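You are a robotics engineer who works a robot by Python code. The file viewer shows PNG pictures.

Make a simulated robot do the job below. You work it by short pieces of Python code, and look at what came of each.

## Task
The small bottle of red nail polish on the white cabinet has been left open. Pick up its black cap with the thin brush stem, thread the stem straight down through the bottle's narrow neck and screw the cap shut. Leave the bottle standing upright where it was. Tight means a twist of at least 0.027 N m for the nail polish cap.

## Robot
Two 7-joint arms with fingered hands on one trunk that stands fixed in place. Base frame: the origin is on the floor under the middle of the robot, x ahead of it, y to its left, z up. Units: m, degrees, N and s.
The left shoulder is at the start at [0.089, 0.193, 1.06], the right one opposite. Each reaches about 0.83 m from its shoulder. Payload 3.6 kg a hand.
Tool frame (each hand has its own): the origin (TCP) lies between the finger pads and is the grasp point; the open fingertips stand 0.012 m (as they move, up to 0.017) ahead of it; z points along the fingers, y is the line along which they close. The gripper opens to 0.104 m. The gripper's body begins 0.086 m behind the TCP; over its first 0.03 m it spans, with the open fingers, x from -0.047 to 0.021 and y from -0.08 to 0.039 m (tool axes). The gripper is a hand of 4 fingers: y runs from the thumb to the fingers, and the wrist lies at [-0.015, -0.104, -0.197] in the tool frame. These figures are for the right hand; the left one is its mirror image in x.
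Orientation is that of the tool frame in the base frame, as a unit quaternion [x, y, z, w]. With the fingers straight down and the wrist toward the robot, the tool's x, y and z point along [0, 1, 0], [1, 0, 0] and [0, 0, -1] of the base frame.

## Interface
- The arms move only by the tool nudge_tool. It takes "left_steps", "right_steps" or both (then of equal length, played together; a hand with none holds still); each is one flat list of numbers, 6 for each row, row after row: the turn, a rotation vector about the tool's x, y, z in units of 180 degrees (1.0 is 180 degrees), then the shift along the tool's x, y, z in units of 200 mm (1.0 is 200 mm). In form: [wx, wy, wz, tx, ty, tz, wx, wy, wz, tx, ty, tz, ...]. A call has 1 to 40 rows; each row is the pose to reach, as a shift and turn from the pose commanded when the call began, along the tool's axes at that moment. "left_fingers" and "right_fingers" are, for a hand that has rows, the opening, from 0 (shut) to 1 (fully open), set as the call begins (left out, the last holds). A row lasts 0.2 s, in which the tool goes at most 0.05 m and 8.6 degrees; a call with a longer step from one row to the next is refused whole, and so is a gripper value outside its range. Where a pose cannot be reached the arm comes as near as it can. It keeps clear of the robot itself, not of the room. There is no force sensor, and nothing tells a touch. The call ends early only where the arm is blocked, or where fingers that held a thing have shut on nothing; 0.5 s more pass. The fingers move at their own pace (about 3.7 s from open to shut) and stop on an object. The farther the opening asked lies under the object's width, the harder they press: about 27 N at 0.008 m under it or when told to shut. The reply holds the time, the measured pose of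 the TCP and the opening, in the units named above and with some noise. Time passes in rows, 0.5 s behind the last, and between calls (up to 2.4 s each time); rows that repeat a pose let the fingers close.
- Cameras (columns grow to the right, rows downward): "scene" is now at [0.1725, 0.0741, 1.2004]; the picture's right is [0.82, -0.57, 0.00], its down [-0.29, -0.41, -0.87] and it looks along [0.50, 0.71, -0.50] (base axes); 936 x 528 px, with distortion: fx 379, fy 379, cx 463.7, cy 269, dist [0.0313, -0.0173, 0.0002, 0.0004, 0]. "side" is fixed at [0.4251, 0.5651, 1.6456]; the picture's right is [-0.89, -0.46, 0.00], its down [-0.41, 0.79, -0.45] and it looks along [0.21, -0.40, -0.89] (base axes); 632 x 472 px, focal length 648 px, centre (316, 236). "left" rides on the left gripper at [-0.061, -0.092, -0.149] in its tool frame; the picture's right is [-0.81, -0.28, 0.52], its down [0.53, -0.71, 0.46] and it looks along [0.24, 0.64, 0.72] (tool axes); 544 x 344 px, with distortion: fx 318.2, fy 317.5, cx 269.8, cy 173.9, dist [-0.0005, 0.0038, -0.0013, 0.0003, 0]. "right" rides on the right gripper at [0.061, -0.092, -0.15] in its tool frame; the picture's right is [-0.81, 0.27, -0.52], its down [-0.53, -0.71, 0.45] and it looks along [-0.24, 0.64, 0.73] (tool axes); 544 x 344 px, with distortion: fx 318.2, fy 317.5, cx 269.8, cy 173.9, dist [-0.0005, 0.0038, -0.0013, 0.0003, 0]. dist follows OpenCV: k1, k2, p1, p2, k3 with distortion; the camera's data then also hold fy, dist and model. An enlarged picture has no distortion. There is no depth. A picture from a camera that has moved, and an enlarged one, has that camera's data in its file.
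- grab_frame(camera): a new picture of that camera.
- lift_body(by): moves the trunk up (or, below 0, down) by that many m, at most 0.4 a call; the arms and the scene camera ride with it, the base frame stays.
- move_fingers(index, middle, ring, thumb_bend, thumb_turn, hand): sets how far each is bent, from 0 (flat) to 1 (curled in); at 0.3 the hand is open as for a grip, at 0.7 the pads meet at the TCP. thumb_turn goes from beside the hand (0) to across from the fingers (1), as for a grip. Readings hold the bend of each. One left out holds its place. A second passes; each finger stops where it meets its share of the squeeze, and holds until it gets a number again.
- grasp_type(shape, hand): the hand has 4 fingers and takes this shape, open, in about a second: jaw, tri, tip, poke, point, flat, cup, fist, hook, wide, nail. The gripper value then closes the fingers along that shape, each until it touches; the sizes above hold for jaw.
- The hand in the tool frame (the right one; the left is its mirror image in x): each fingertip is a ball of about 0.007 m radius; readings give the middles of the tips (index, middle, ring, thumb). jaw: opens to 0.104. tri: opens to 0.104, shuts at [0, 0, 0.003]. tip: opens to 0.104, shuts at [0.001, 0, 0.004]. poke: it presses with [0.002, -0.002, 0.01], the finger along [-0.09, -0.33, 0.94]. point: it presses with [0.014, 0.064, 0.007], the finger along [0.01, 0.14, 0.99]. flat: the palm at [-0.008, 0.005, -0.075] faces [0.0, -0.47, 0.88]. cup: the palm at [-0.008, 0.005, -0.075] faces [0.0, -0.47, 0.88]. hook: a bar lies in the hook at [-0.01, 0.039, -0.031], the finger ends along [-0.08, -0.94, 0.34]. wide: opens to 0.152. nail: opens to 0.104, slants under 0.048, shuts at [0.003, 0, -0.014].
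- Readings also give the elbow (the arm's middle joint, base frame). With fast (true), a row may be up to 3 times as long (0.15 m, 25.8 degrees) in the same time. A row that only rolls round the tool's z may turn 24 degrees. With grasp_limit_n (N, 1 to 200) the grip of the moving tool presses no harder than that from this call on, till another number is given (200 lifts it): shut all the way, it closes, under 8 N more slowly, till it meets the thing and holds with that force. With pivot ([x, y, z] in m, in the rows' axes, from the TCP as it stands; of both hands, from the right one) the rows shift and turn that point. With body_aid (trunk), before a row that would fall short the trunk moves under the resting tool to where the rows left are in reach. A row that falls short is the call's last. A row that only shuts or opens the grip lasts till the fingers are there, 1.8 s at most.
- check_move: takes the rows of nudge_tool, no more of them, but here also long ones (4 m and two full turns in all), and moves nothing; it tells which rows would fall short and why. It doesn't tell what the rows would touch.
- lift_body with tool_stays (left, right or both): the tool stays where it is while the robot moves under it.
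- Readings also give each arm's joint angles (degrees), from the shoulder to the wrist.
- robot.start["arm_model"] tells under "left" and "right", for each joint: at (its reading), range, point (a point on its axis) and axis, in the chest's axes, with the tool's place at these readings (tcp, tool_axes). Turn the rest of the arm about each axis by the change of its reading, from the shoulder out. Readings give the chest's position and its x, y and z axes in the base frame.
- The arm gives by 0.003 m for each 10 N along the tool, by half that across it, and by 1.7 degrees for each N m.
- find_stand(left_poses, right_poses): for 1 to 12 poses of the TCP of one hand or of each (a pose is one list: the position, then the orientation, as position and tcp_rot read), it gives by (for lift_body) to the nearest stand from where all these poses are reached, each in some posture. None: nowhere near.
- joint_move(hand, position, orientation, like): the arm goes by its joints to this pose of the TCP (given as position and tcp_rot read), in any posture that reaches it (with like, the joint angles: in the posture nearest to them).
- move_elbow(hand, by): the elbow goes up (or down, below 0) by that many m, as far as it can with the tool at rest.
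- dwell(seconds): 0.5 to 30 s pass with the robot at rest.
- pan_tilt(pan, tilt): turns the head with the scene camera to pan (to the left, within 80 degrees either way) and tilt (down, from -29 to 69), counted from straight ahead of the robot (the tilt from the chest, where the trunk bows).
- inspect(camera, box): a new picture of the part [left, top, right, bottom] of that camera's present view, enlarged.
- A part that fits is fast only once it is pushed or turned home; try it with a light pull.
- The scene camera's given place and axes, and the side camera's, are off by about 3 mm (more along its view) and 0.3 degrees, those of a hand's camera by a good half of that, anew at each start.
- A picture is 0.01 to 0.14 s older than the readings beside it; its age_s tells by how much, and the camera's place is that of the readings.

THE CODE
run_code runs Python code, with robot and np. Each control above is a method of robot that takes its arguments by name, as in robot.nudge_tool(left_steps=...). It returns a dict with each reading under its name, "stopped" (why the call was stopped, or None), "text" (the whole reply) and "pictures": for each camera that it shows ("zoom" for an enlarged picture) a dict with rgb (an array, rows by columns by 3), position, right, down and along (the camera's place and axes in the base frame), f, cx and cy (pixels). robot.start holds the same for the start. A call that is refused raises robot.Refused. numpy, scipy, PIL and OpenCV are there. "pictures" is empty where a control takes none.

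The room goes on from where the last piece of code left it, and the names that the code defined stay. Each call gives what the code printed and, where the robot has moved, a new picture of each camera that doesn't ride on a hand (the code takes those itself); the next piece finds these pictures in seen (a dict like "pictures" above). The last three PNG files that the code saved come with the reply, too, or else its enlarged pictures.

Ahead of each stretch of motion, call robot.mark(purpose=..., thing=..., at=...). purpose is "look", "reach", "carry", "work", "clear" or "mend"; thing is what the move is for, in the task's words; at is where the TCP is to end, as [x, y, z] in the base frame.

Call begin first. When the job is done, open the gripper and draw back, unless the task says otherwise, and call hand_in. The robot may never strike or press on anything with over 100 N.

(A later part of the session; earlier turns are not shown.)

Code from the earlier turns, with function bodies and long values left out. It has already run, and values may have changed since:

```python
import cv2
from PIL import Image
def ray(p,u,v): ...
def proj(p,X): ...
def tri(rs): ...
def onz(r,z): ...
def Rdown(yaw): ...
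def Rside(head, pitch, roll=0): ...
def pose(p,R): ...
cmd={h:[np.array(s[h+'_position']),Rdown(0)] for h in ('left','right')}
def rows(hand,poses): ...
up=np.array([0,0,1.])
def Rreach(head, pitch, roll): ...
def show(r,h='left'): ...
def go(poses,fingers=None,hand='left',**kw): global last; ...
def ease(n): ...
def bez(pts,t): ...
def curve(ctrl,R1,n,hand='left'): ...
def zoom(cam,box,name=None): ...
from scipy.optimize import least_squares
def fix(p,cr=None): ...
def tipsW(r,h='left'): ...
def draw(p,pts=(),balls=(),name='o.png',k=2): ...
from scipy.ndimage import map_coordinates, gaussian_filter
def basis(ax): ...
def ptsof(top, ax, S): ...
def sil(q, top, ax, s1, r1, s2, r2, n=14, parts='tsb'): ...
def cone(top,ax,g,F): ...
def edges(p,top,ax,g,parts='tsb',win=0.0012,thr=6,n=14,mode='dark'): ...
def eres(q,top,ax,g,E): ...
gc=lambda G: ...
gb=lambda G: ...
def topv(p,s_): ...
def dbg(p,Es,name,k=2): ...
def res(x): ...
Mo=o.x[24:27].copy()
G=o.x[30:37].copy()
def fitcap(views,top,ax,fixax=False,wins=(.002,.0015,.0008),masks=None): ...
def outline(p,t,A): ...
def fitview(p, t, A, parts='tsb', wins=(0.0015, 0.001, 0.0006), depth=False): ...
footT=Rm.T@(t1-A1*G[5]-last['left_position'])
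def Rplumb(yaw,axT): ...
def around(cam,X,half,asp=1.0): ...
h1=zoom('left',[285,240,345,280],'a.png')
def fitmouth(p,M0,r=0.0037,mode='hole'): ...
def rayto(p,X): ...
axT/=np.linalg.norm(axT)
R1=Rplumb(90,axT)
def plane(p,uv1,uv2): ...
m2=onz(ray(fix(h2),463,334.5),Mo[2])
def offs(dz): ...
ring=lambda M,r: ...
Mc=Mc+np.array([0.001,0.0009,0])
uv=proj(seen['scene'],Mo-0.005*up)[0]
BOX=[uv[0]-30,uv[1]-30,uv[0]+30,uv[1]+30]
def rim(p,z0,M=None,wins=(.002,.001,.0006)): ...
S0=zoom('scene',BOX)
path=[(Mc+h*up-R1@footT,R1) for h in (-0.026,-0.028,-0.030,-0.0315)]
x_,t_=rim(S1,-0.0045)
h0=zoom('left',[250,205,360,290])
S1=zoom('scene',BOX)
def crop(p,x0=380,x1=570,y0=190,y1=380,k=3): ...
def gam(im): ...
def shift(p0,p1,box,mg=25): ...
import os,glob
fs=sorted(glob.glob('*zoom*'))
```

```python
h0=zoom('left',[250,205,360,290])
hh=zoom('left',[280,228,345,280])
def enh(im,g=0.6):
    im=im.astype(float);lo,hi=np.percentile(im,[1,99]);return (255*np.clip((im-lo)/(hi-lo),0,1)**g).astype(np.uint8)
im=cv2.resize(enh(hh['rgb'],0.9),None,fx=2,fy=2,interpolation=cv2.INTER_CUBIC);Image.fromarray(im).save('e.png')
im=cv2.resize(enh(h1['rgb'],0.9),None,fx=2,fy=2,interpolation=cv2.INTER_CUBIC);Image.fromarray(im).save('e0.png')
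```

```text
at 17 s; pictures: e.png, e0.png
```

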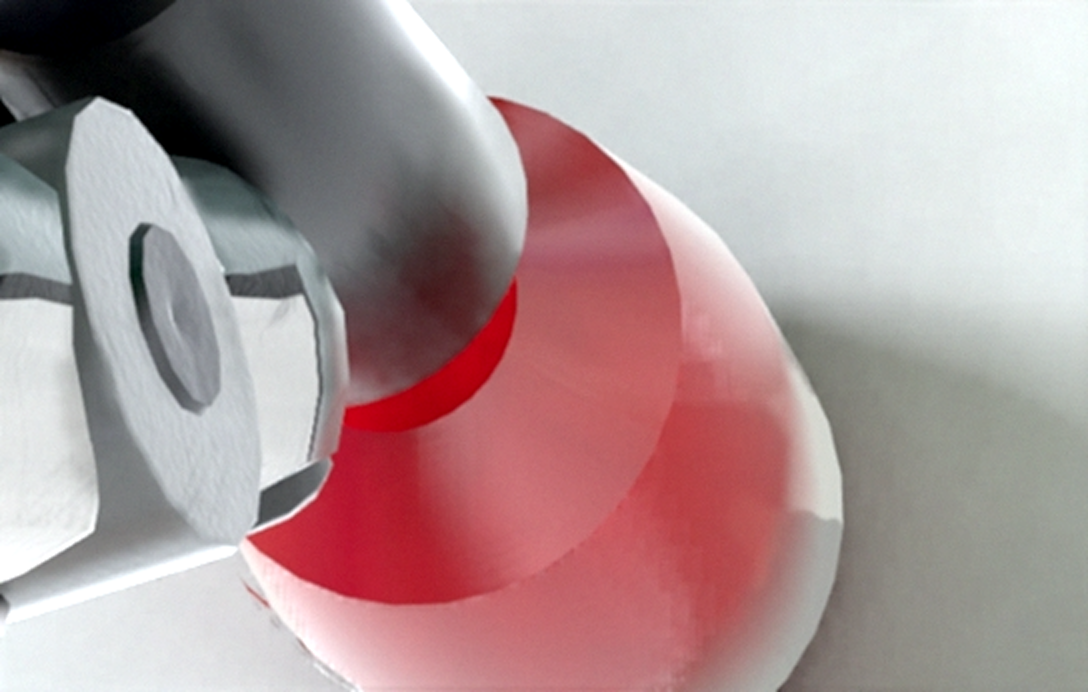

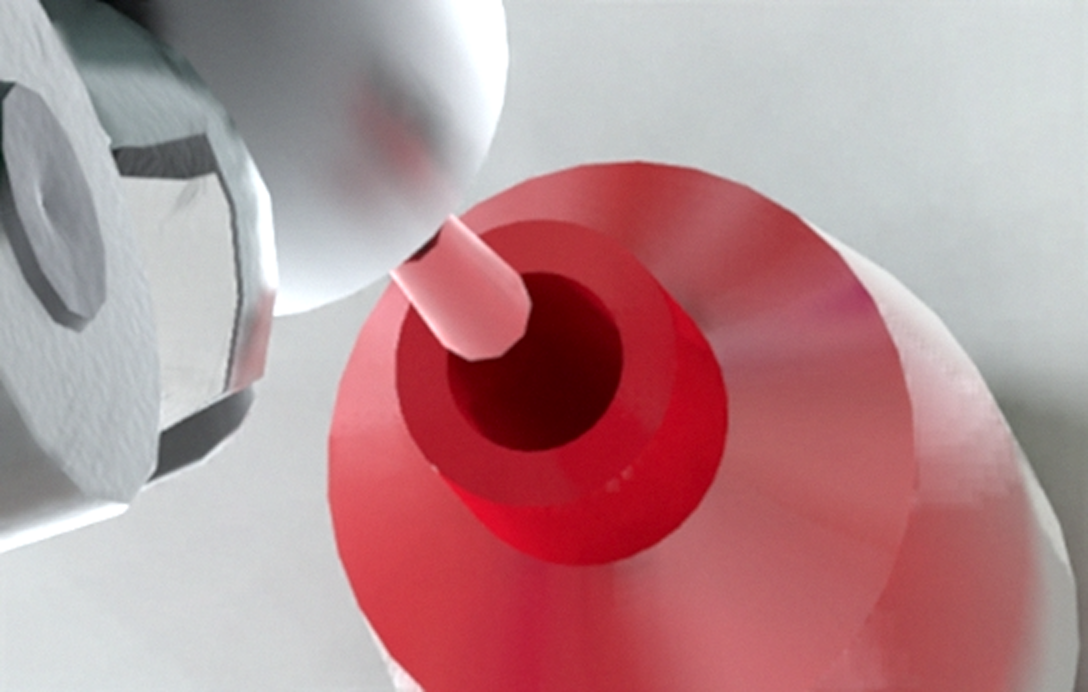

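```python
def circ(p,pts,z,k=2,r=None,o0=(0,0)):
    q=fix(p);X=np.array([onz(ray(q,(u+.5)/k-.5+o0[0],(v+.5)/k-.5+o0[1]),z)[:2] for u,v in pts])
    if r is None: x=least_squares(lambda x:(np.linalg.norm(X-x[:2],axis=1)-x[2])*1e3,np.r_[Mo[:2],0.008]).x
    else: x=np.r_[least_squares(lambda x:(np.linalg.norm(X-x,axis=1)-r)*1e3,Mo[:2]).x,r]
    return x*1000
zm=Mo[2]
print('mouth',circ(h1,[(397,370),(535,220),(676,350),(540,506),(437,470),(640,262)],zm))
for dz in (0.008,0.009): print('nb',circ(h1,[(727,400),(700,490),(580,566),(660,540),(500,540),(700,330)],zm-dz))
for dz in (0.014,0.015,0.016): print('sh',circ(h1,[(328,480),(635,161),(915,470),(400,283),(800,217),(880,600),(370,628),(470,213),(880,320)],zm-dz))
print('now sh',circ(hh,[(500,98),(600,148),(660,225),(682,320),(665,420),(620,505),(560,560),(480,595),(410,604),(320,586),(250,542)],zm-0.015))
print('now nb',circ(hh,[(517,300),(505,355),(470,400),(430,424),(390,432),(350,428)],zm-0.0085))
for dz in (0,0.0006): print('now rim',circ(hh,[(527,200),(520,260),(500,307),(470,345),(430,377),(390,397),(350,407)],zm+dz))
print('now top',circ(h0,[(217,150),(340,26),(416,100),(300,219),(250,68),(390,175)],zm+G[1]))
print('scene rim',circ(S1,[(150,160),(180,200),(230,220),(300,229),(370,220),(410,200)],zm,3,o0=(380,190)),'nb',circ(S1,[(178,260),(200,297),(250,319),(300,324),(345,315),(372,296)],zm-.0085,3,o0=(380,190)),'sh',circ(S1,[(63,305),(100,378),(200,432),(310,446),(420,424),(469,365),(430,290),(120,243)],zm-.015,3,o0=(380,190)))
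```

```text
mouth [643.0276 410.461    5.9461]
nb [642.8544 410.7122   6.2344]
nb [642.7238 411.1063   6.2621]
sh [642.8334 410.8096  12.9567]
sh [642.7061 411.1939  13.0129]
sh [642.5788 411.5782  13.0691]
now sh [641.9969 411.6108  12.9567]
now nb [642.2137 410.8748   6.1382]
now rim [642.8527 411.824    8.8871]
now rim [642.9528 411.5232   8.8573]
now top [643.3008 412.1836   6.9591]
scene rim [641.4208 411.0005   8.5287] nb [641.9002 410.1953   6.1711] sh [644.0001 411.6445  12.9791]
at 17 s; pictures: none, as the robot has not moved
```

```python
robot.mark(purpose='mend',thing='nail polish cap',at=[float(x) for x in Mc-0.026*up-R1@footT])
dM=np.array([-0.0006,-0.0007,0])
path=[(Mc+k*dM+h*up-R1@footT,R1) for k,h in ((0,-0.029),(0.3,-0.0265),(1,-0.0252),(1,-0.026))];Mc=Mc+dM
r=go(path)
def look2(k=4):
    global S1,hh,h0
    S1=zoom('scene',BOX);hh=zoom('left',[280,228,345,280]);h0=zoom('left',[250,205,360,290])
    Image.fromarray(cv2.resize(enh(hh['rgb'],0.9),None,fx=2,fy=2,interpolation=cv2.INTER_CUBIC)).save('e.png')
    Image.fromarray(gam(crop(S1,k=k))).save('cmp.png')
look2()
```

```text
t 17.6 stop None pos [0.6346, 0.4118, 0.87] yaw 89.96 z [ 0.1535 -0.01   -0.9881] w 0.0048
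  cmd [0.6341 0.4115 0.8692] tips [[-0.0073, 0.0119, 0.0037], [0.0092, 0.0025, 0.0016], [0.0251, -0.0036, -0.0651], [0.0009, -0.0119, 0.0029]] bend [0.65, 0.72, 1.0, 0.67, 1.0]
  q [-31.5, 137.8, 48.3, 74.1, 77.6, -81.5, 123.3] elbow [0.3214, 0.3878, 1.1411] chest [0.0729, -0.0004, 1.0718]
at 18 s; pictures: scene, side, e.png, cmp.png
```

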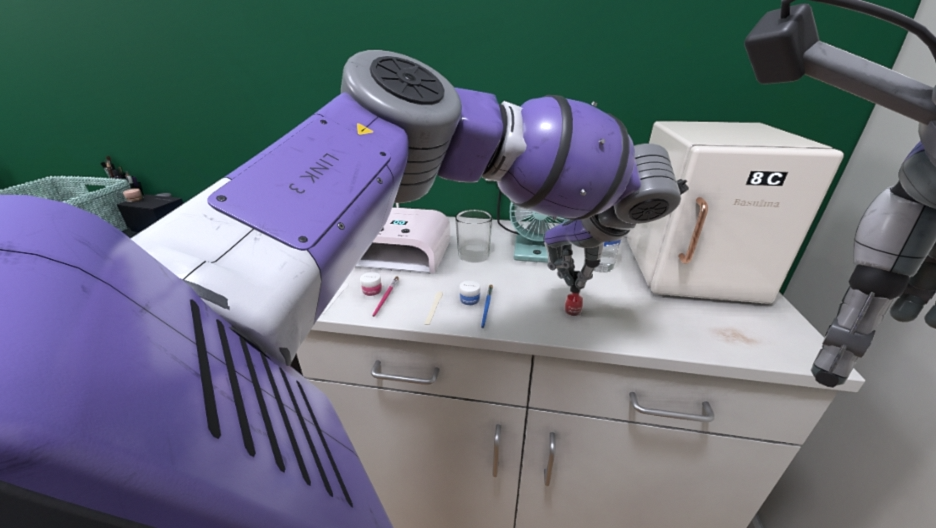

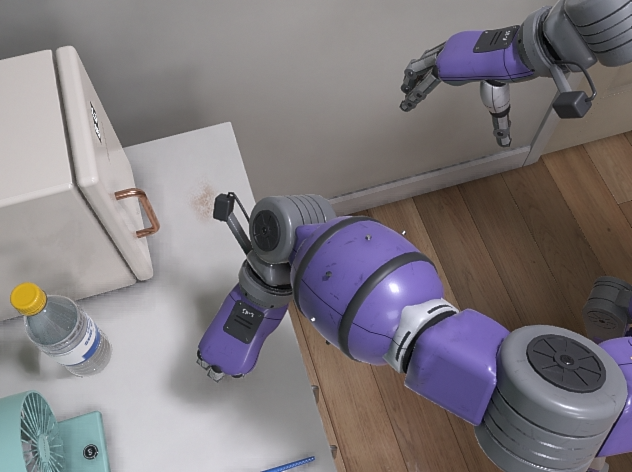

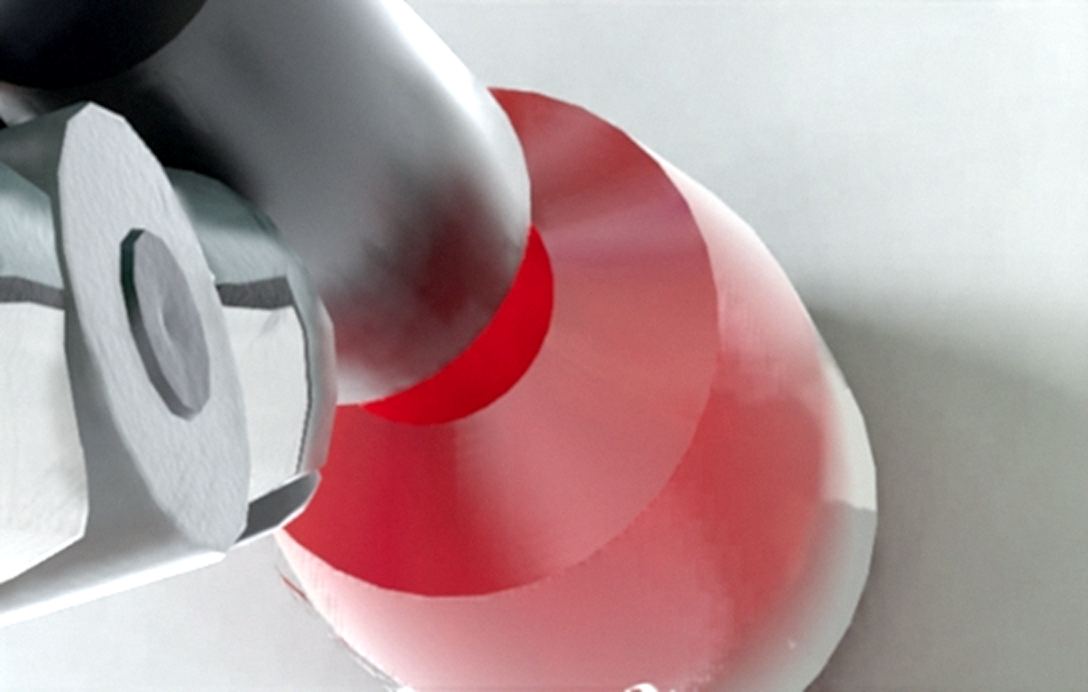

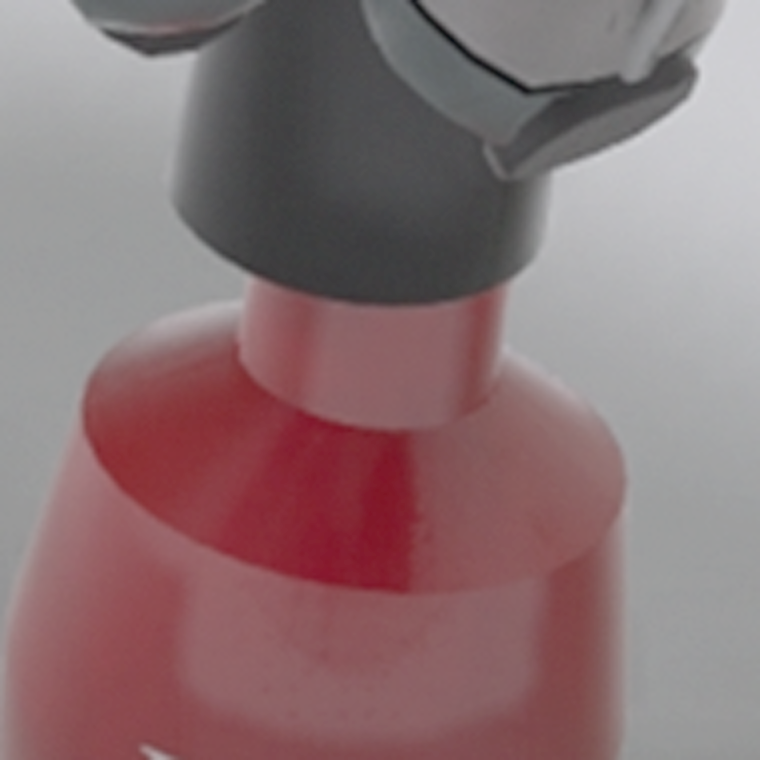

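```python
draw(h0,[],[],'o6.png');draw(S1,[],[],'o7.png',1)
sh_=circ(hh,[(500,88),(560,99),(640,143),(695,215),(718,310),(700,415),(655,498),(590,555),(515,587),(440,597),(350,576),(290,530)],zm-0.013);print('sh',sh_)
print('nb',circ(hh,[(553,290),(542,345),(508,391),(465,417),(428,425),(385,419)],zm-0.0077))
for dz in (0,0.0005,.001): print('rim',dz,circ(hh,[(531,195),(524,255),(504,302),(474,341),(433,375),(390,396),(345,406)],zm+dz,r=0.0088)-sh_)
sh2=circ(S1,[(82,405),(130,500),(260,570),(410,592),(560,563),(627,480),(570,385),(160,321)],zm-.013,4,o0=(380,190));print('scene sh',sh2,circ(S1,[(238,345),(270,395),(330,421),(400,430),(460,417),(497,390)],zm-.0077,4,o0=(380,190)))
for dz in (0,0.0005,.001): print('rim',dz,circ(S1,[(171,190),(200,243),(260,280),(330,299),(400,305),(480,293),(530,260)],zm+dz,4,o0=(380,190),r=0.0088)-sh2)
```

```text
sh [642.0446 409.8743  12.7963]
nb [642.0038 409.6832   6.0814]
rim 0 [-1.0209  1.5675 -3.9963]
rim 0.0005 [-0.948   1.3428 -3.9963]
rim 0.001 [-0.875   1.118  -3.9963]
scene sh [641.4405 409.8775  12.8877] [640.9256 409.4732   6.1394]
rim 0 [-0.4119  1.8155 -4.0877]
rim 0.0005 [-1.0585  1.3482 -4.0877]
rim 0.001 [-1.7051  0.8809 -4.0877]
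at 18 s; pictures: o6.png, o7.png
```

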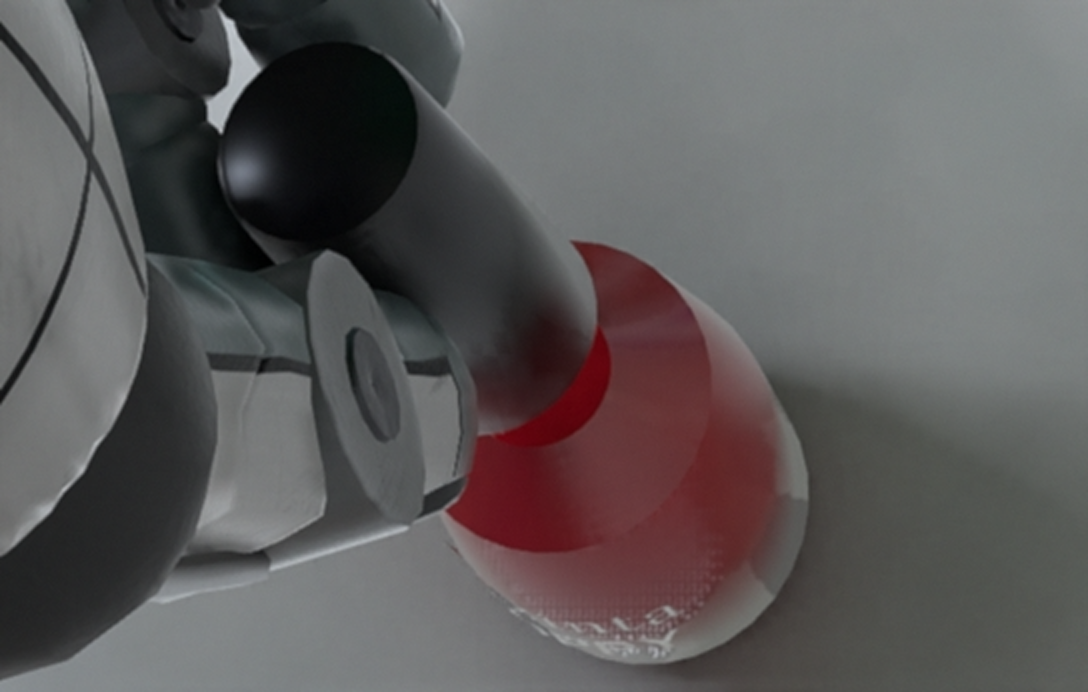

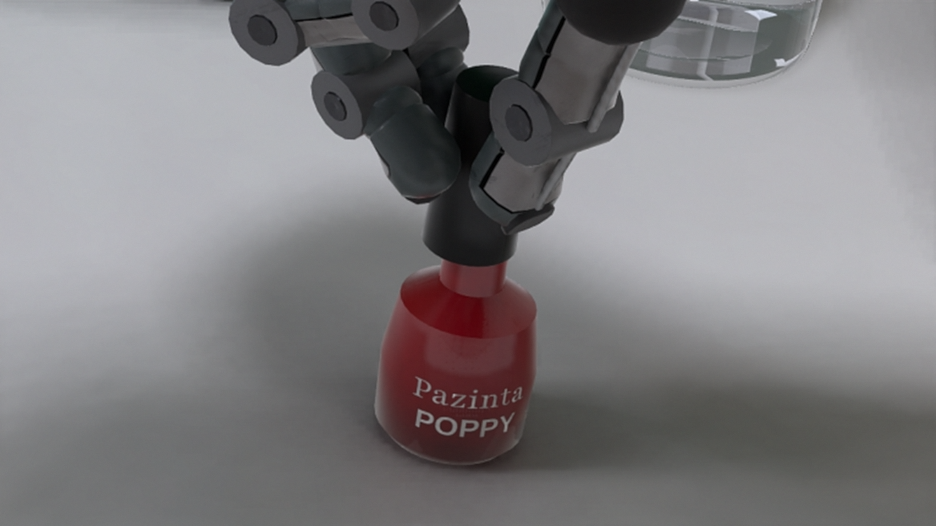

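```python
zt_=zm+0.00045+G[1]
tl=circ(h0,[(220,160),(340,42),(417,120),(300,241),(255,80),(388,195)],zt_);print(tl-sh_,tl)
ts=circ(S1,[(456.5,80),(465,69),(488,66),(510,69),(465,93),(480,99)],zt_,1,r=0.0072);print(ts-sh2)
# left outline of the cap in the scene view
q=fix(S1);l=np.cross(m2-q['position'],up);l/=np.linalg.norm(l)
for p_,nm in ((S0,'S0'),(S1,'S1')):
    g_=gaussian_filter(p_['rgb'].astype(float).mean(2),1)
    print(nm,[(v,410+np.argmin(np.diff(g_[v,410:445]))) for v in (205,215,225,235)])
```

```text
[-0.9933  0.6659 -5.8033] [641.0513 410.5401   6.993 ]
[-1.2727  0.6526 -5.6877]
S0 [(205, np.int64(435)), (215, np.int64(433)), (225, np.int64(431)), (235, np.int64(437))]
S1 [(205, np.int64(428)), (215, np.int64(426)), (225, np.int64(424)), (235, np.int64(423))]
at 18 s; pictures: none, as the robot has not moved
```

```python
Rc=cmd['left'][1]
rimT=footT+axT*(G[5]-G[1])+Rc.T@np.array([-0.0008,0.0008,0.0004])
A=np.array([-0.15,-0.75,35.5]);axT=Rc.T@(A/np.linalg.norm(A));print(axT,rimT)
rimC=cmd['left'][0]+Rc@rimT
Mc=rimC-np.array([-0.00095,0.0014,0.00045]);print(Mc)
R1=Rplumb(90,axT)
r=go([(Mc+0.0007*up-R1@rimT,R1)])
look2()
```

```text
[-0.1472 -0.0304 -0.9886] [-0.004   0.0008  0.0238]
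[0.6426 0.4107 0.8458]
t 18.2 stop None pos [0.6358, 0.4097, 0.8698] yaw 89.99 z [ 0.1496 -0.0298 -0.9883] w 0.0047
  cmd [0.6352 0.4106 0.8695] tips [[-0.0097, 0.0122, 0.0044], [0.0092, 0.0025, 0.0016], [0.0251, -0.0036, -0.0651], [0.0009, -0.0119, 0.0029]] bend [0.65, 0.72, 1.0, 0.67, 1.0]
  q [-31.7, 137.7, 48.8, 73.3, 78.6, -81.2, 122.3] elbow [0.3214, 0.3878, 1.1411] chest [0.0728, -0.0003, 1.0718]
at 18 s; pictures: scene, side, e.png, cmp.png
```

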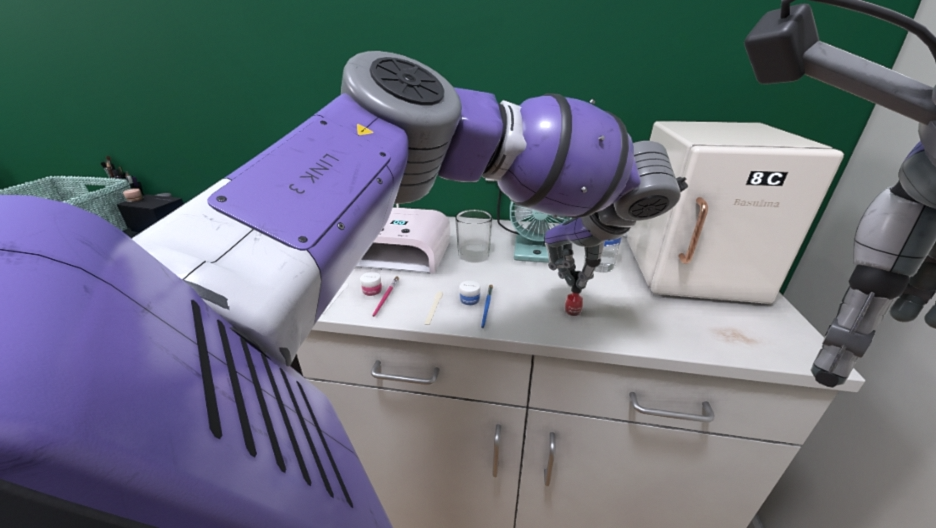

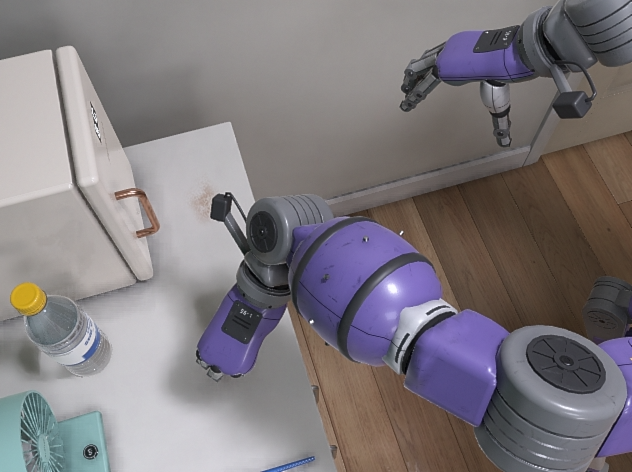

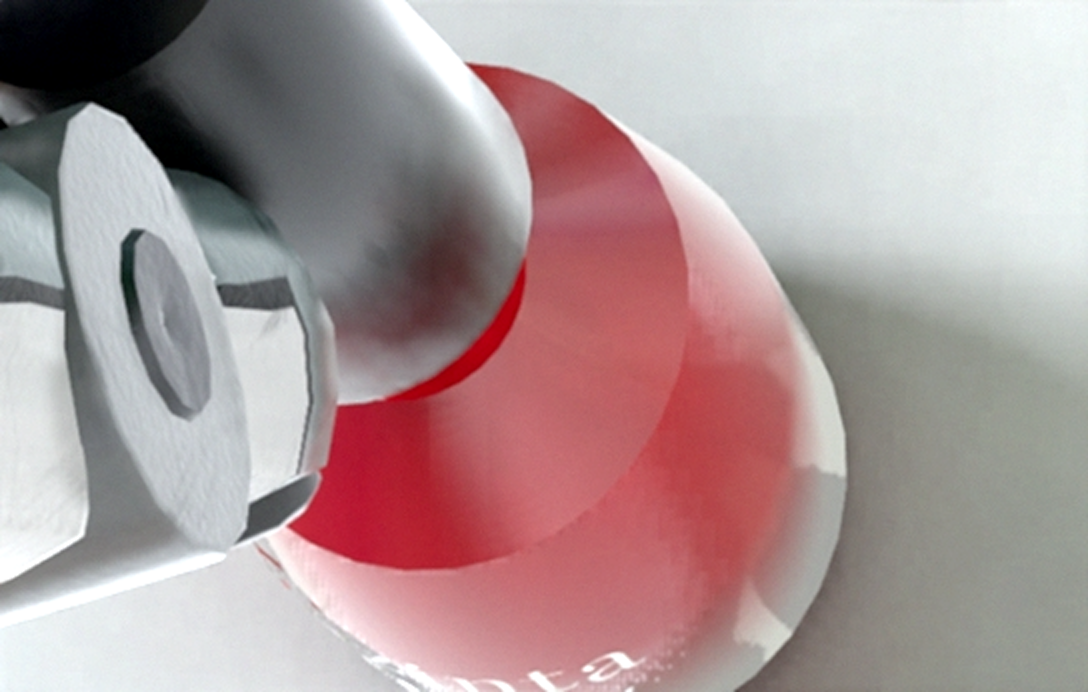

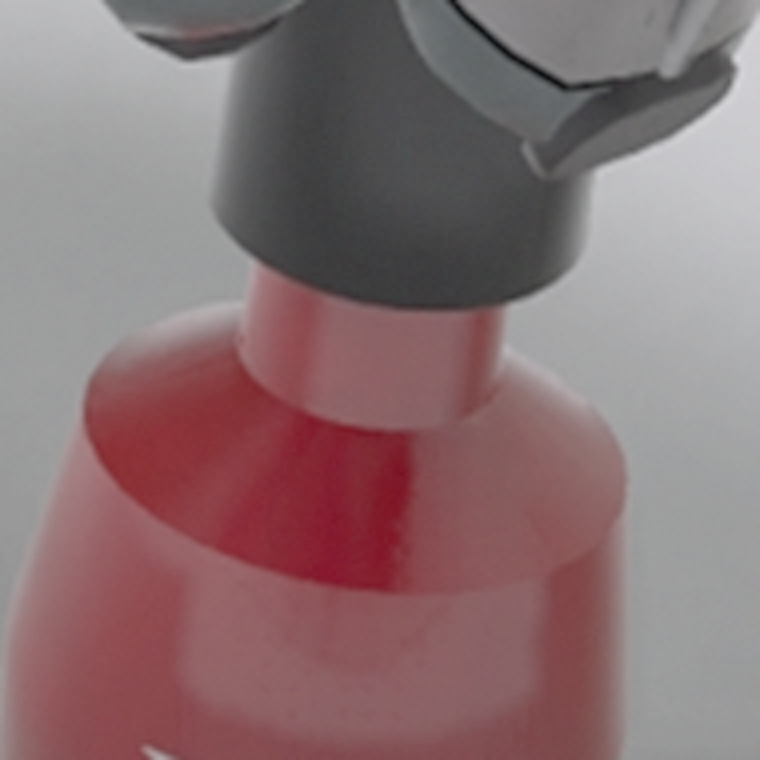

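```python
sh_=circ(hh,[(472,63),(530,74),(610,118),(665,190),(689,285),(671,390),(626,472),(560,530),(486,561),(412,570),(340,556),(290,528)],zm-0.013);print('sh',sh_)
for dz in (0,0.0005,.001): print('rim',dz,circ(hh,[(532,195),(525,255),(505,302),(475,341),(434,375),(390,396),(345,406)],zm+dz,r=0.0088)-sh_)
sh2=circ(S1,[(83,405),(131,500),(260,571),(410,593),(560,564),(627,480),(570,385),(160,322)],zm-.013,4,o0=(380,190));print('scene sh',sh2)
for dz in (0,0.0005,.001): print('rim',dz,circ(S1,[(212,194),(240,247),(300,285),(370,305),(440,310),(520,298),(570,265)],zm+dz,4,o0=(380,190),r=0.0088)-sh2)
```

```text
sh [642.3075 411.9271  12.8645]
rim 0 [-0.0832  0.044  -4.0645]
rim 0.0005 [-0.0087 -0.1685 -4.0645]
rim 0.001 [ 0.0659 -0.3811 -4.0645]
scene sh [641.3427 409.7541  12.8819]
rim 0 [ 0.8333  0.4378 -4.0819]
rim 0.0005 [ 0.185  -0.0274 -4.0819]
rim 0.001 [-0.4633 -0.4926 -4.0819]
at 18 s; pictures: none, as the robot has not moved
```

```python
robot.mark(purpose='carry',thing='nail polish cap',at=[float(x) for x in Mc-0.003*up-R1@rimT])
r=go([(Mc+h*up-R1@rimT,R1) for h in (0,-0.001,-0.002,-0.003)])
look2()
```

```text
t 19.5 stop None pos [0.636, 0.409, 0.8683] yaw 89.88 z [ 0.1535 -0.0279 -0.9878] w 0.0052
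  cmd [0.6352 0.4106 0.8658] tips [[-0.0092, 0.0112, 0.0054], [0.0092, 0.0025, 0.0016], [0.0251, -0.0036, -0.0651], [0.0001, -0.0124, 0.0032]] bend [0.65, 0.72, 1.0, 0.67, 1.0]
  q [-31.8, 137.8, 48.7, 73.6, 78.3, -81.1, 122.8] elbow [0.3201, 0.3855, 1.1392] chest [0.0726, -0.0005, 1.0719]
at 19 s; pictures: scene, side, e.png, cmp.png
```

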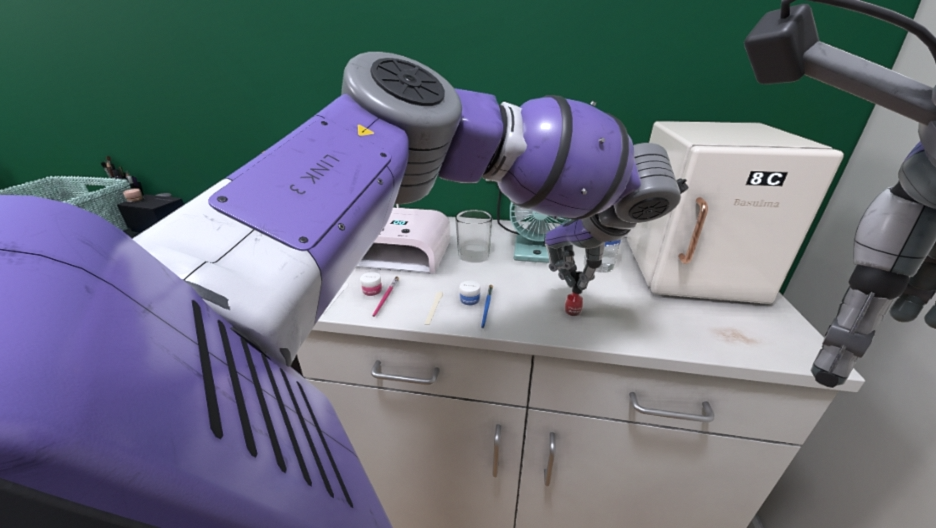

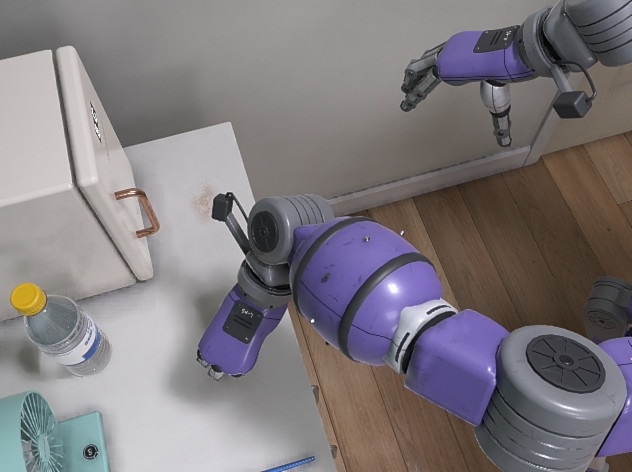

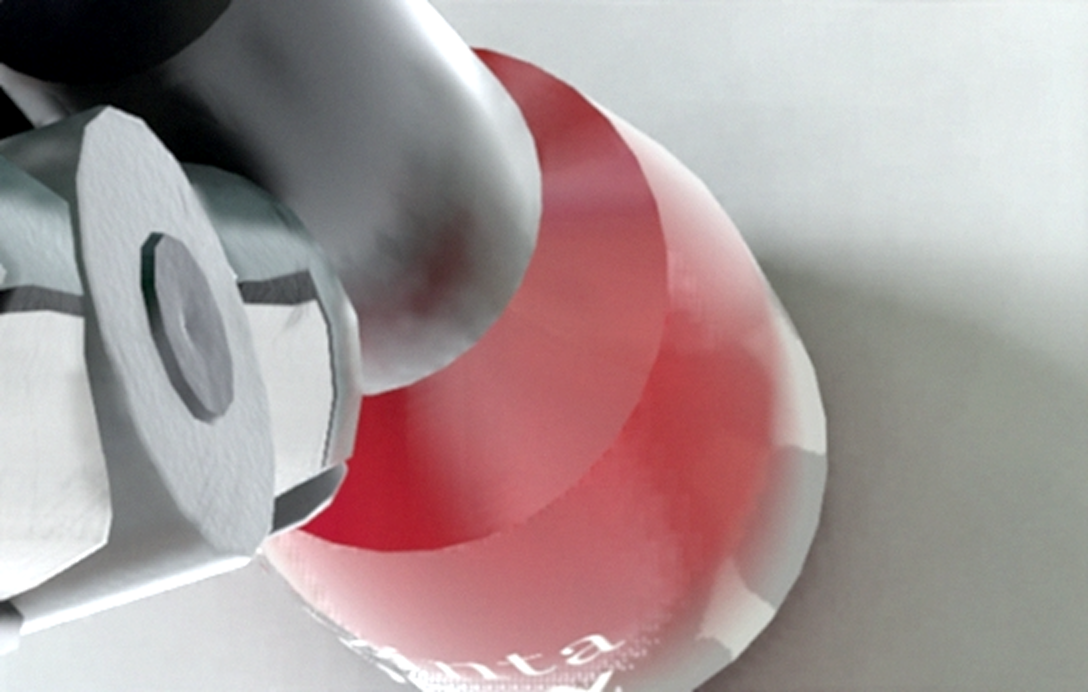

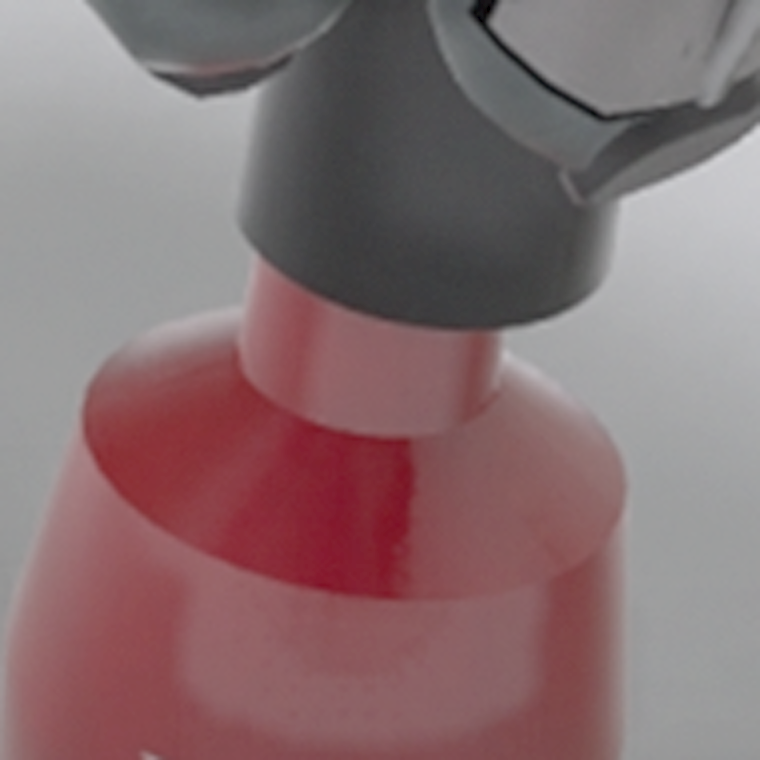

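```python
sh_=circ(hh,[(482,48),(520,60),(590,102),(643,172),(667,265),(650,370),(605,453),(540,510),(465,543),(392,552),(340,545),(305,530)],zm-0.013);print('sh',sh_)
for dz in (-.0005,0,0.0005): print('rim',dz,circ(hh,[(542,185),(535,245),(514,293),(485,331),(444,365),(400,388),(365,395)],zm+dz,r=0.0088)-sh_)
sh2=circ(S1,[(82,412),(131,507),(260,578),(410,601),(560,571),(627,487),(570,392),(160,329)],zm-.013,4,o0=(380,190));print('scene sh',sh2)
for dz in (-.0005,0,0.0005): print('rim',dz,circ(S1,[(239,210),(267,264),(327,303),(397,324),(467,330),(547,318),(597,285)],zm+dz,4,o0=(380,190),r=0.0088)-sh2)
draw(h0,[],[],'o6.png');draw(S1,[],[],'o7.png',1)
```

```text
sh [642.0276 411.1821  12.8249]
rim -0.0005 [ 1.0314 -0.8533 -4.0249]
rim 0 [ 1.102  -1.0671 -4.0249]
rim 0.0005 [ 1.1726 -1.2808 -4.0249]
scene sh [641.0068 409.4221  12.8896]
rim -0.0005 [ 1.7715 -0.6037 -4.0896]
rim 0 [ 1.1234 -1.0667 -4.0896]
rim 0.0005 [ 0.4752 -1.5297 -4.0896]
at 19 s; pictures: o6.png, o7.png
```

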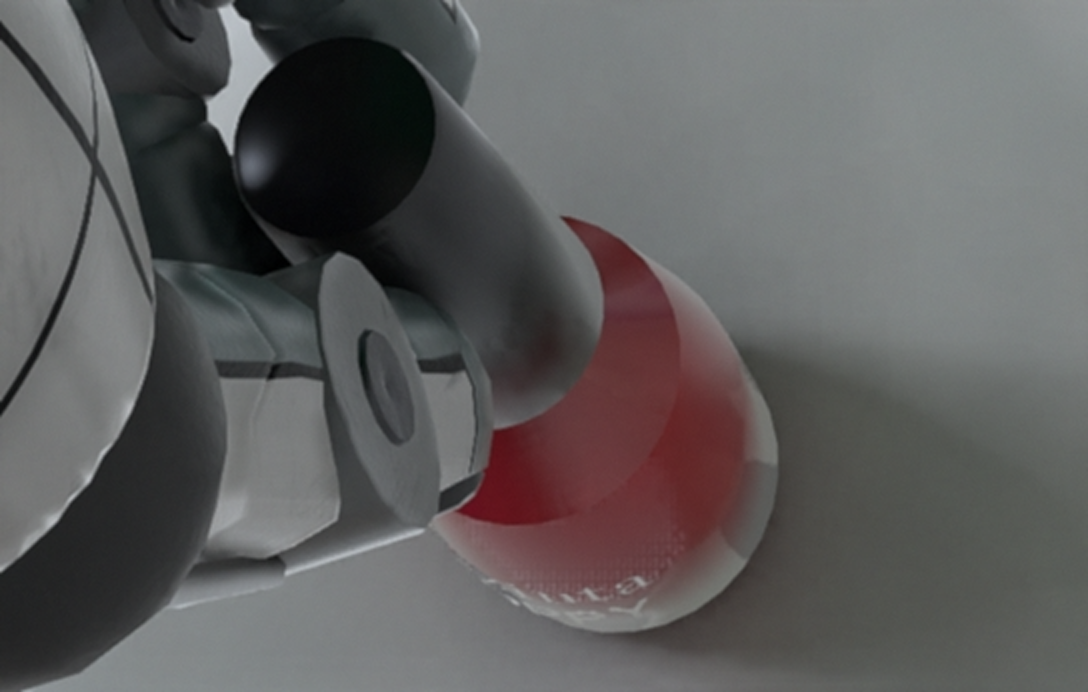

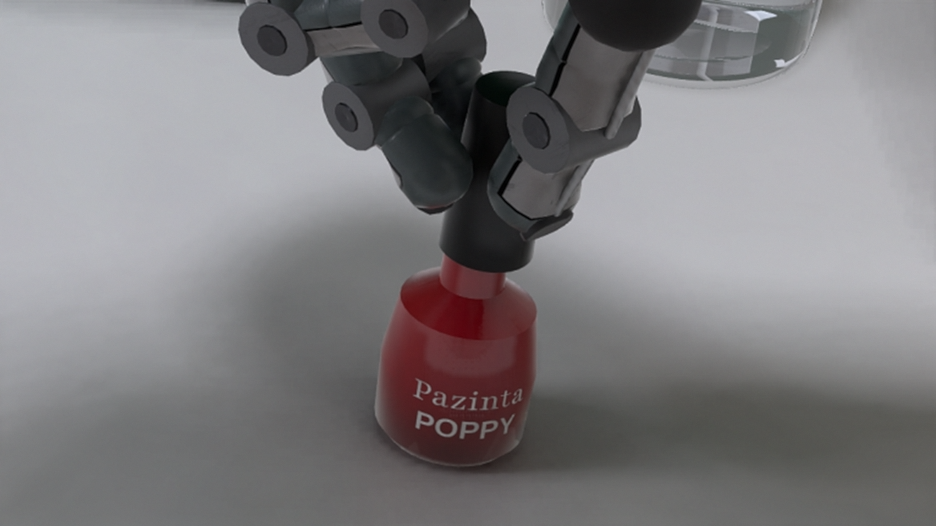

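```python
dM=np.array([-0.0011,0.0011,0])
r=go([(Mc+k*dM+h*up-R1@rimT,R1) for k,h in ((0.5,-0.0025),(1,-0.002))]);Mc=Mc+dM
look2()
```

```text
t 20.2 stop None pos [0.6349, 0.4123, 0.8682] yaw 89.87 z [ 0.1496 -0.0299 -0.9883] w 0.0052
  cmd [0.6341 0.4117 0.8668] tips [[-0.0092, 0.0112, 0.0054], [0.0092, 0.0025, 0.0016], [0.0251, -0.0036, -0.0651], [0.0001, -0.0124, 0.0032]] bend [0.65, 0.72, 1.0, 0.67, 1.0]
  q [-31.7, 137.6, 48.7, 73.5, 78.4, -81.0, 122.6] elbow [0.3204, 0.3846, 1.1409] chest [0.0727, -0.0006, 1.0718]
at 20 s; pictures: scene, side, e.png, cmp.png
```

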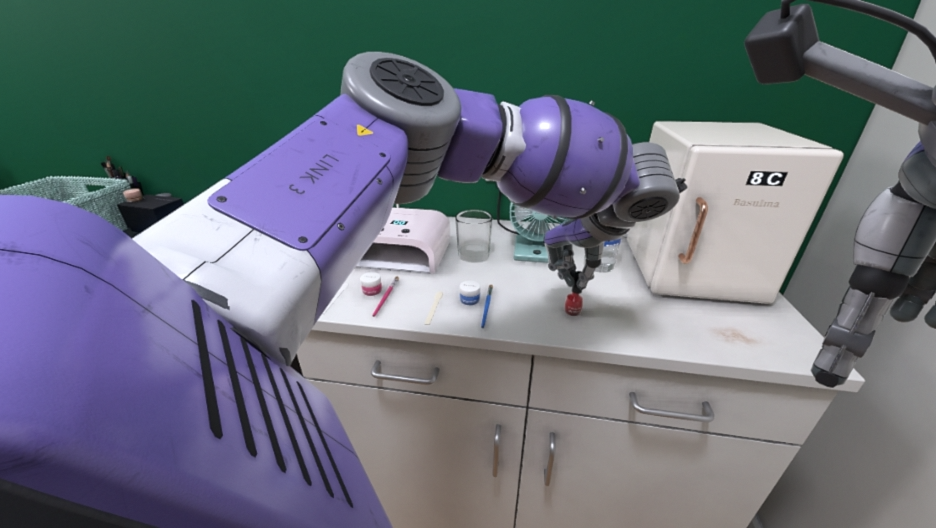

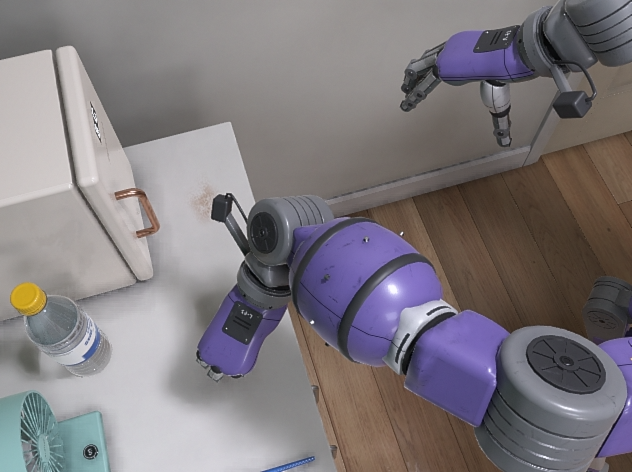

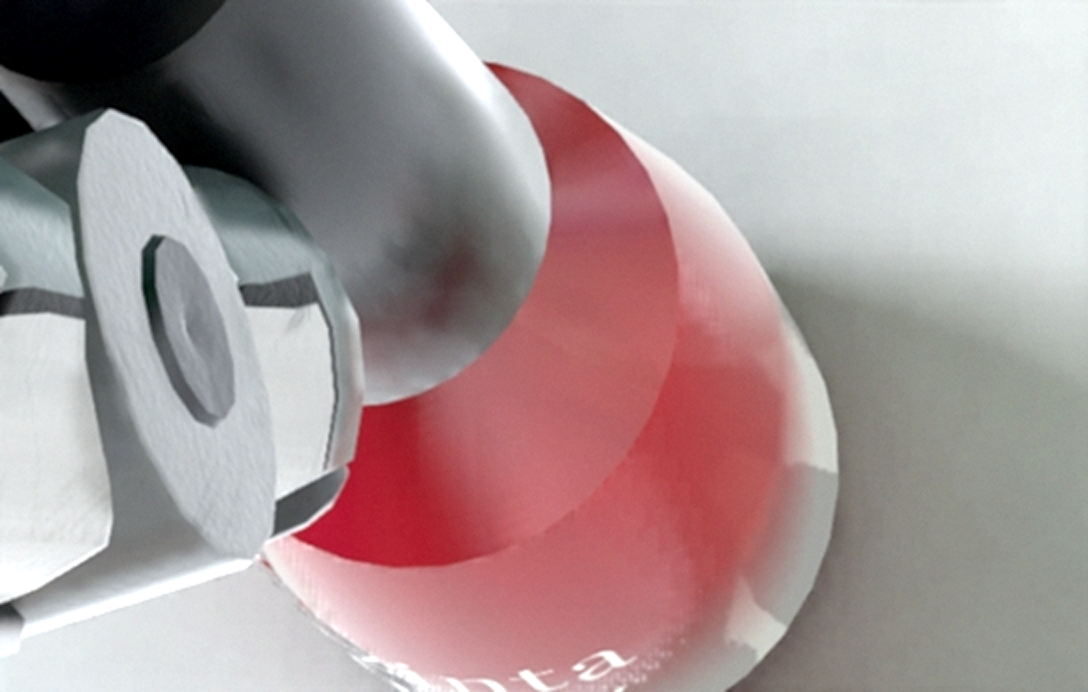

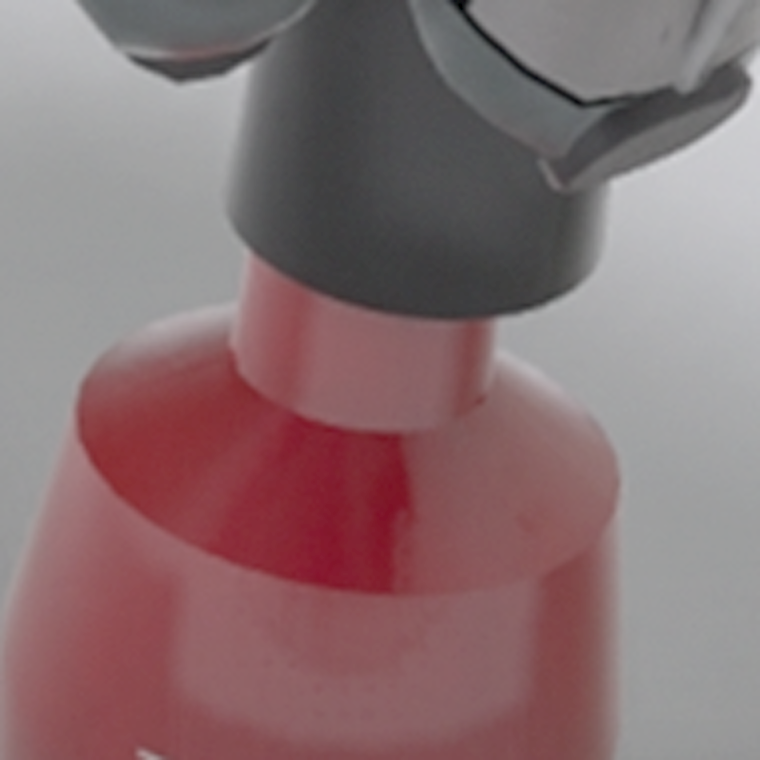

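```python
S1o,hho,h0o=S1,hh,h0
look2()
print('scene',shift(S1o,S1,(400,120,560,270)),'left',shift(hho,hh,(250,40,420,300)),shift(hho,hh,(30,50,170,270)))
def arcfit(p,c0,z,r,angs,fn,sign,wins=(.0015,.0008,.0004),free_r=False):
    # horizontal circle at height z; angs relative to the direction towards the camera
    q=fix(p);im=gaussian_filter(fn(p['rgb'].astype(float)),0.9);c=np.array(c0[:2],float)
    ph=np.arctan2(*(q['position'][:2]-c)[::-1])
    for w_ in wins:
        X=[];UV=[]
        for t in np.radians(angs)+ph:
            e=np.array([np.cos(t),np.sin(t)]);ss=np.linspace(-w_,w_,41)
            Pw=np.c_[c+np.outer(r+ss,e),np.full(41,z)];uv=proj(q,Pw)
            if uv.min()<1 or uv[:,0].max()>im.shape[1]-2 or uv[:,1].max()>im.shape[0]-2: continue
            g_=sign*np.gradient(map_coordinates(im,[uv[:,1],uv[:,0]],order=3));j=np.argmax(g_)
            if 0<j<40:X.append(Pw[j,:2]);UV.append(uv[j])
        X=np.array(X)
        c=least_squares(lambda x:(np.linalg.norm(X-x,axis=1)-r)/1e-4,c,loss='cauchy',x_scale=1e-3).x
    return c,np.array(UV)
red=lambda im:(im[...,0]-im[...,1])/(im.sum(2)+30)
def measure(dz0=0.,off0=(0.,0.),dbg_=True):
    out=[];pts=[]
    for p,ang_s,ang_r in ((hh,np.r_[np.linspace(-88,-45,14),np.linspace(65,112,14)],np.linspace(-50,75,30)),(S1,np.r_[np.linspace(-135,-95,12),np.linspace(-75,-15,14),np.linspace(95,130,10)],np.linspace(-85,85,30))):
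        cs,u1=arcfit(p,Bxy,zm-0.013,0.01287,ang_s,red,-1,wins=(.002,.001,.0005))
        fn,sg=(red,1) if p is hh else ((lambda im:im[...,0]),1)
        cr_,u2=arcfit(p,cs+off0,zm+dz0,0.0088,ang_r,fn,sg,wins=(.002,.001,.0005))
        q=fix(p);sl=(q['position'][:2]-cr_)/(q['position'][2]-zm-dz0);out.append((cr_-cs,sl,cs));pts.append(np.r_[u1,u2])
    (o1,s1,_),(o2,s2,cs)=out;k=((o2-o1)@(s1-s2))/((s1-s2)@(s1-s2))
    print('rim dz %.2f'%((dz0+k)*1e3),'offset left',(o1+k*s1)*1e3,'scene',(o2+k*s2)*1e3,'bottle',cs*1e3)
    if dbg_:
        A_=hh['rgb'].copy();B_=gam(crop(S1,k=2))
        for u in pts[0]:cv2.circle(A_,(int(u[0]+.5),int(u[1]+.5)),1,(0,255,0),-1)
        for u in (pts[1]-[380,190]+.5)*2:cv2.circle(B_,(int(u[0]),int(u[1])),1,(0,255,0),-1)
        Image.fromarray(np.hstack([A_,B_[:346]])).save('m.png')
    return dz0+k,(o1+k*s1+o2+k*s2)/2
Bxy=np.array([0.6415,0.4102])
measure(0,(0.001,-0.001))
```

```text
scene [ 0.     -0.0036  0.9992] left [-0.0043  0.003   0.9964] [ 0.0003 -0.0012  0.9992]
rim dz -0.04 offset left [ 1.2989 -0.7992] scene [ 1.2553 -0.6611] bottle [641.0878 409.737 ]
at 20 s; pictures: e.png, cmp.png, m.png
```

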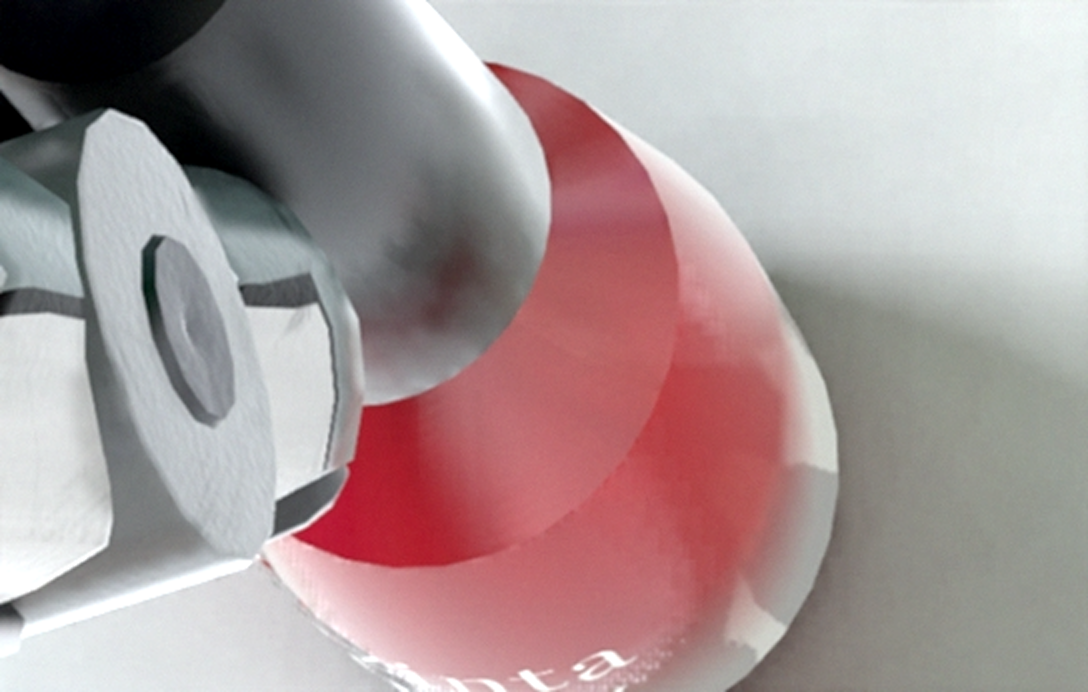

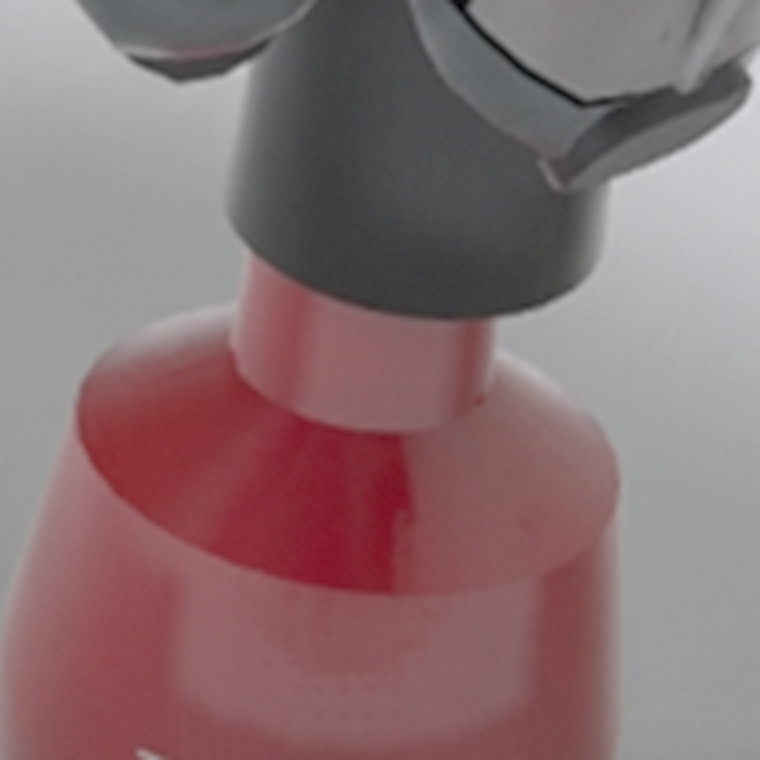

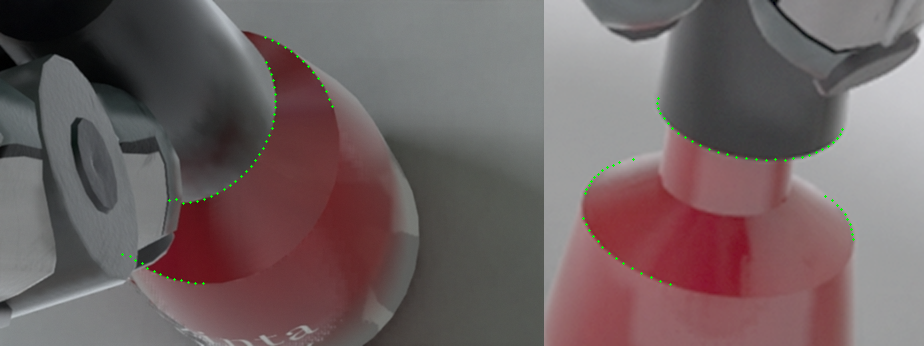

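```python
def look3():
    global S1,hh,h0
    S1=zoom('scene',BOX);hh=zoom('left',[280,228,345,280]);h0=zoom('left',[250,205,360,290])
robot.mark(purpose='mend',thing='nail polish cap',at=[float(x) for x in Mc-R1@rimT])
dM=np.array([-0.0004,0.0,0])
r=go([(Mc+k*dM+h*up-R1@rimT,R1) for k,h in ((0,-0.0007),(1,0.0003))]);Mc=Mc+dM
look3();dz,of=measure(0.0003,(0.0003,-0.0003));draw(h0,[],[],'o6.png')
```

```text
t 20.7 stop None pos [0.6342, 0.4106, 0.8698] yaw 89.87 z [ 0.1496 -0.0299 -0.9883] w 0.0052
  cmd [0.6337 0.4117 0.8691] tips [[-0.0092, 0.0112, 0.0054], [0.0092, 0.0025, 0.0016], [0.0251, -0.0036, -0.0651], [0.0001, -0.0124, 0.0032]] bend [0.65, 0.72, 1.0, 0.67, 1.0]
  q [-31.5, 137.5, 48.6, 73.8, 78.4, -81.1, 122.6] elbow [0.3211, 0.386, 1.1426] chest [0.0728, -0.0004, 1.0718]
rim dz 0.10 offset left [ 0.8399 -0.6004] scene [ 0.7802 -0.4122] bottle [641.0083 409.9037]
at 21 s; pictures: scene, side, m.png, o6.png
```

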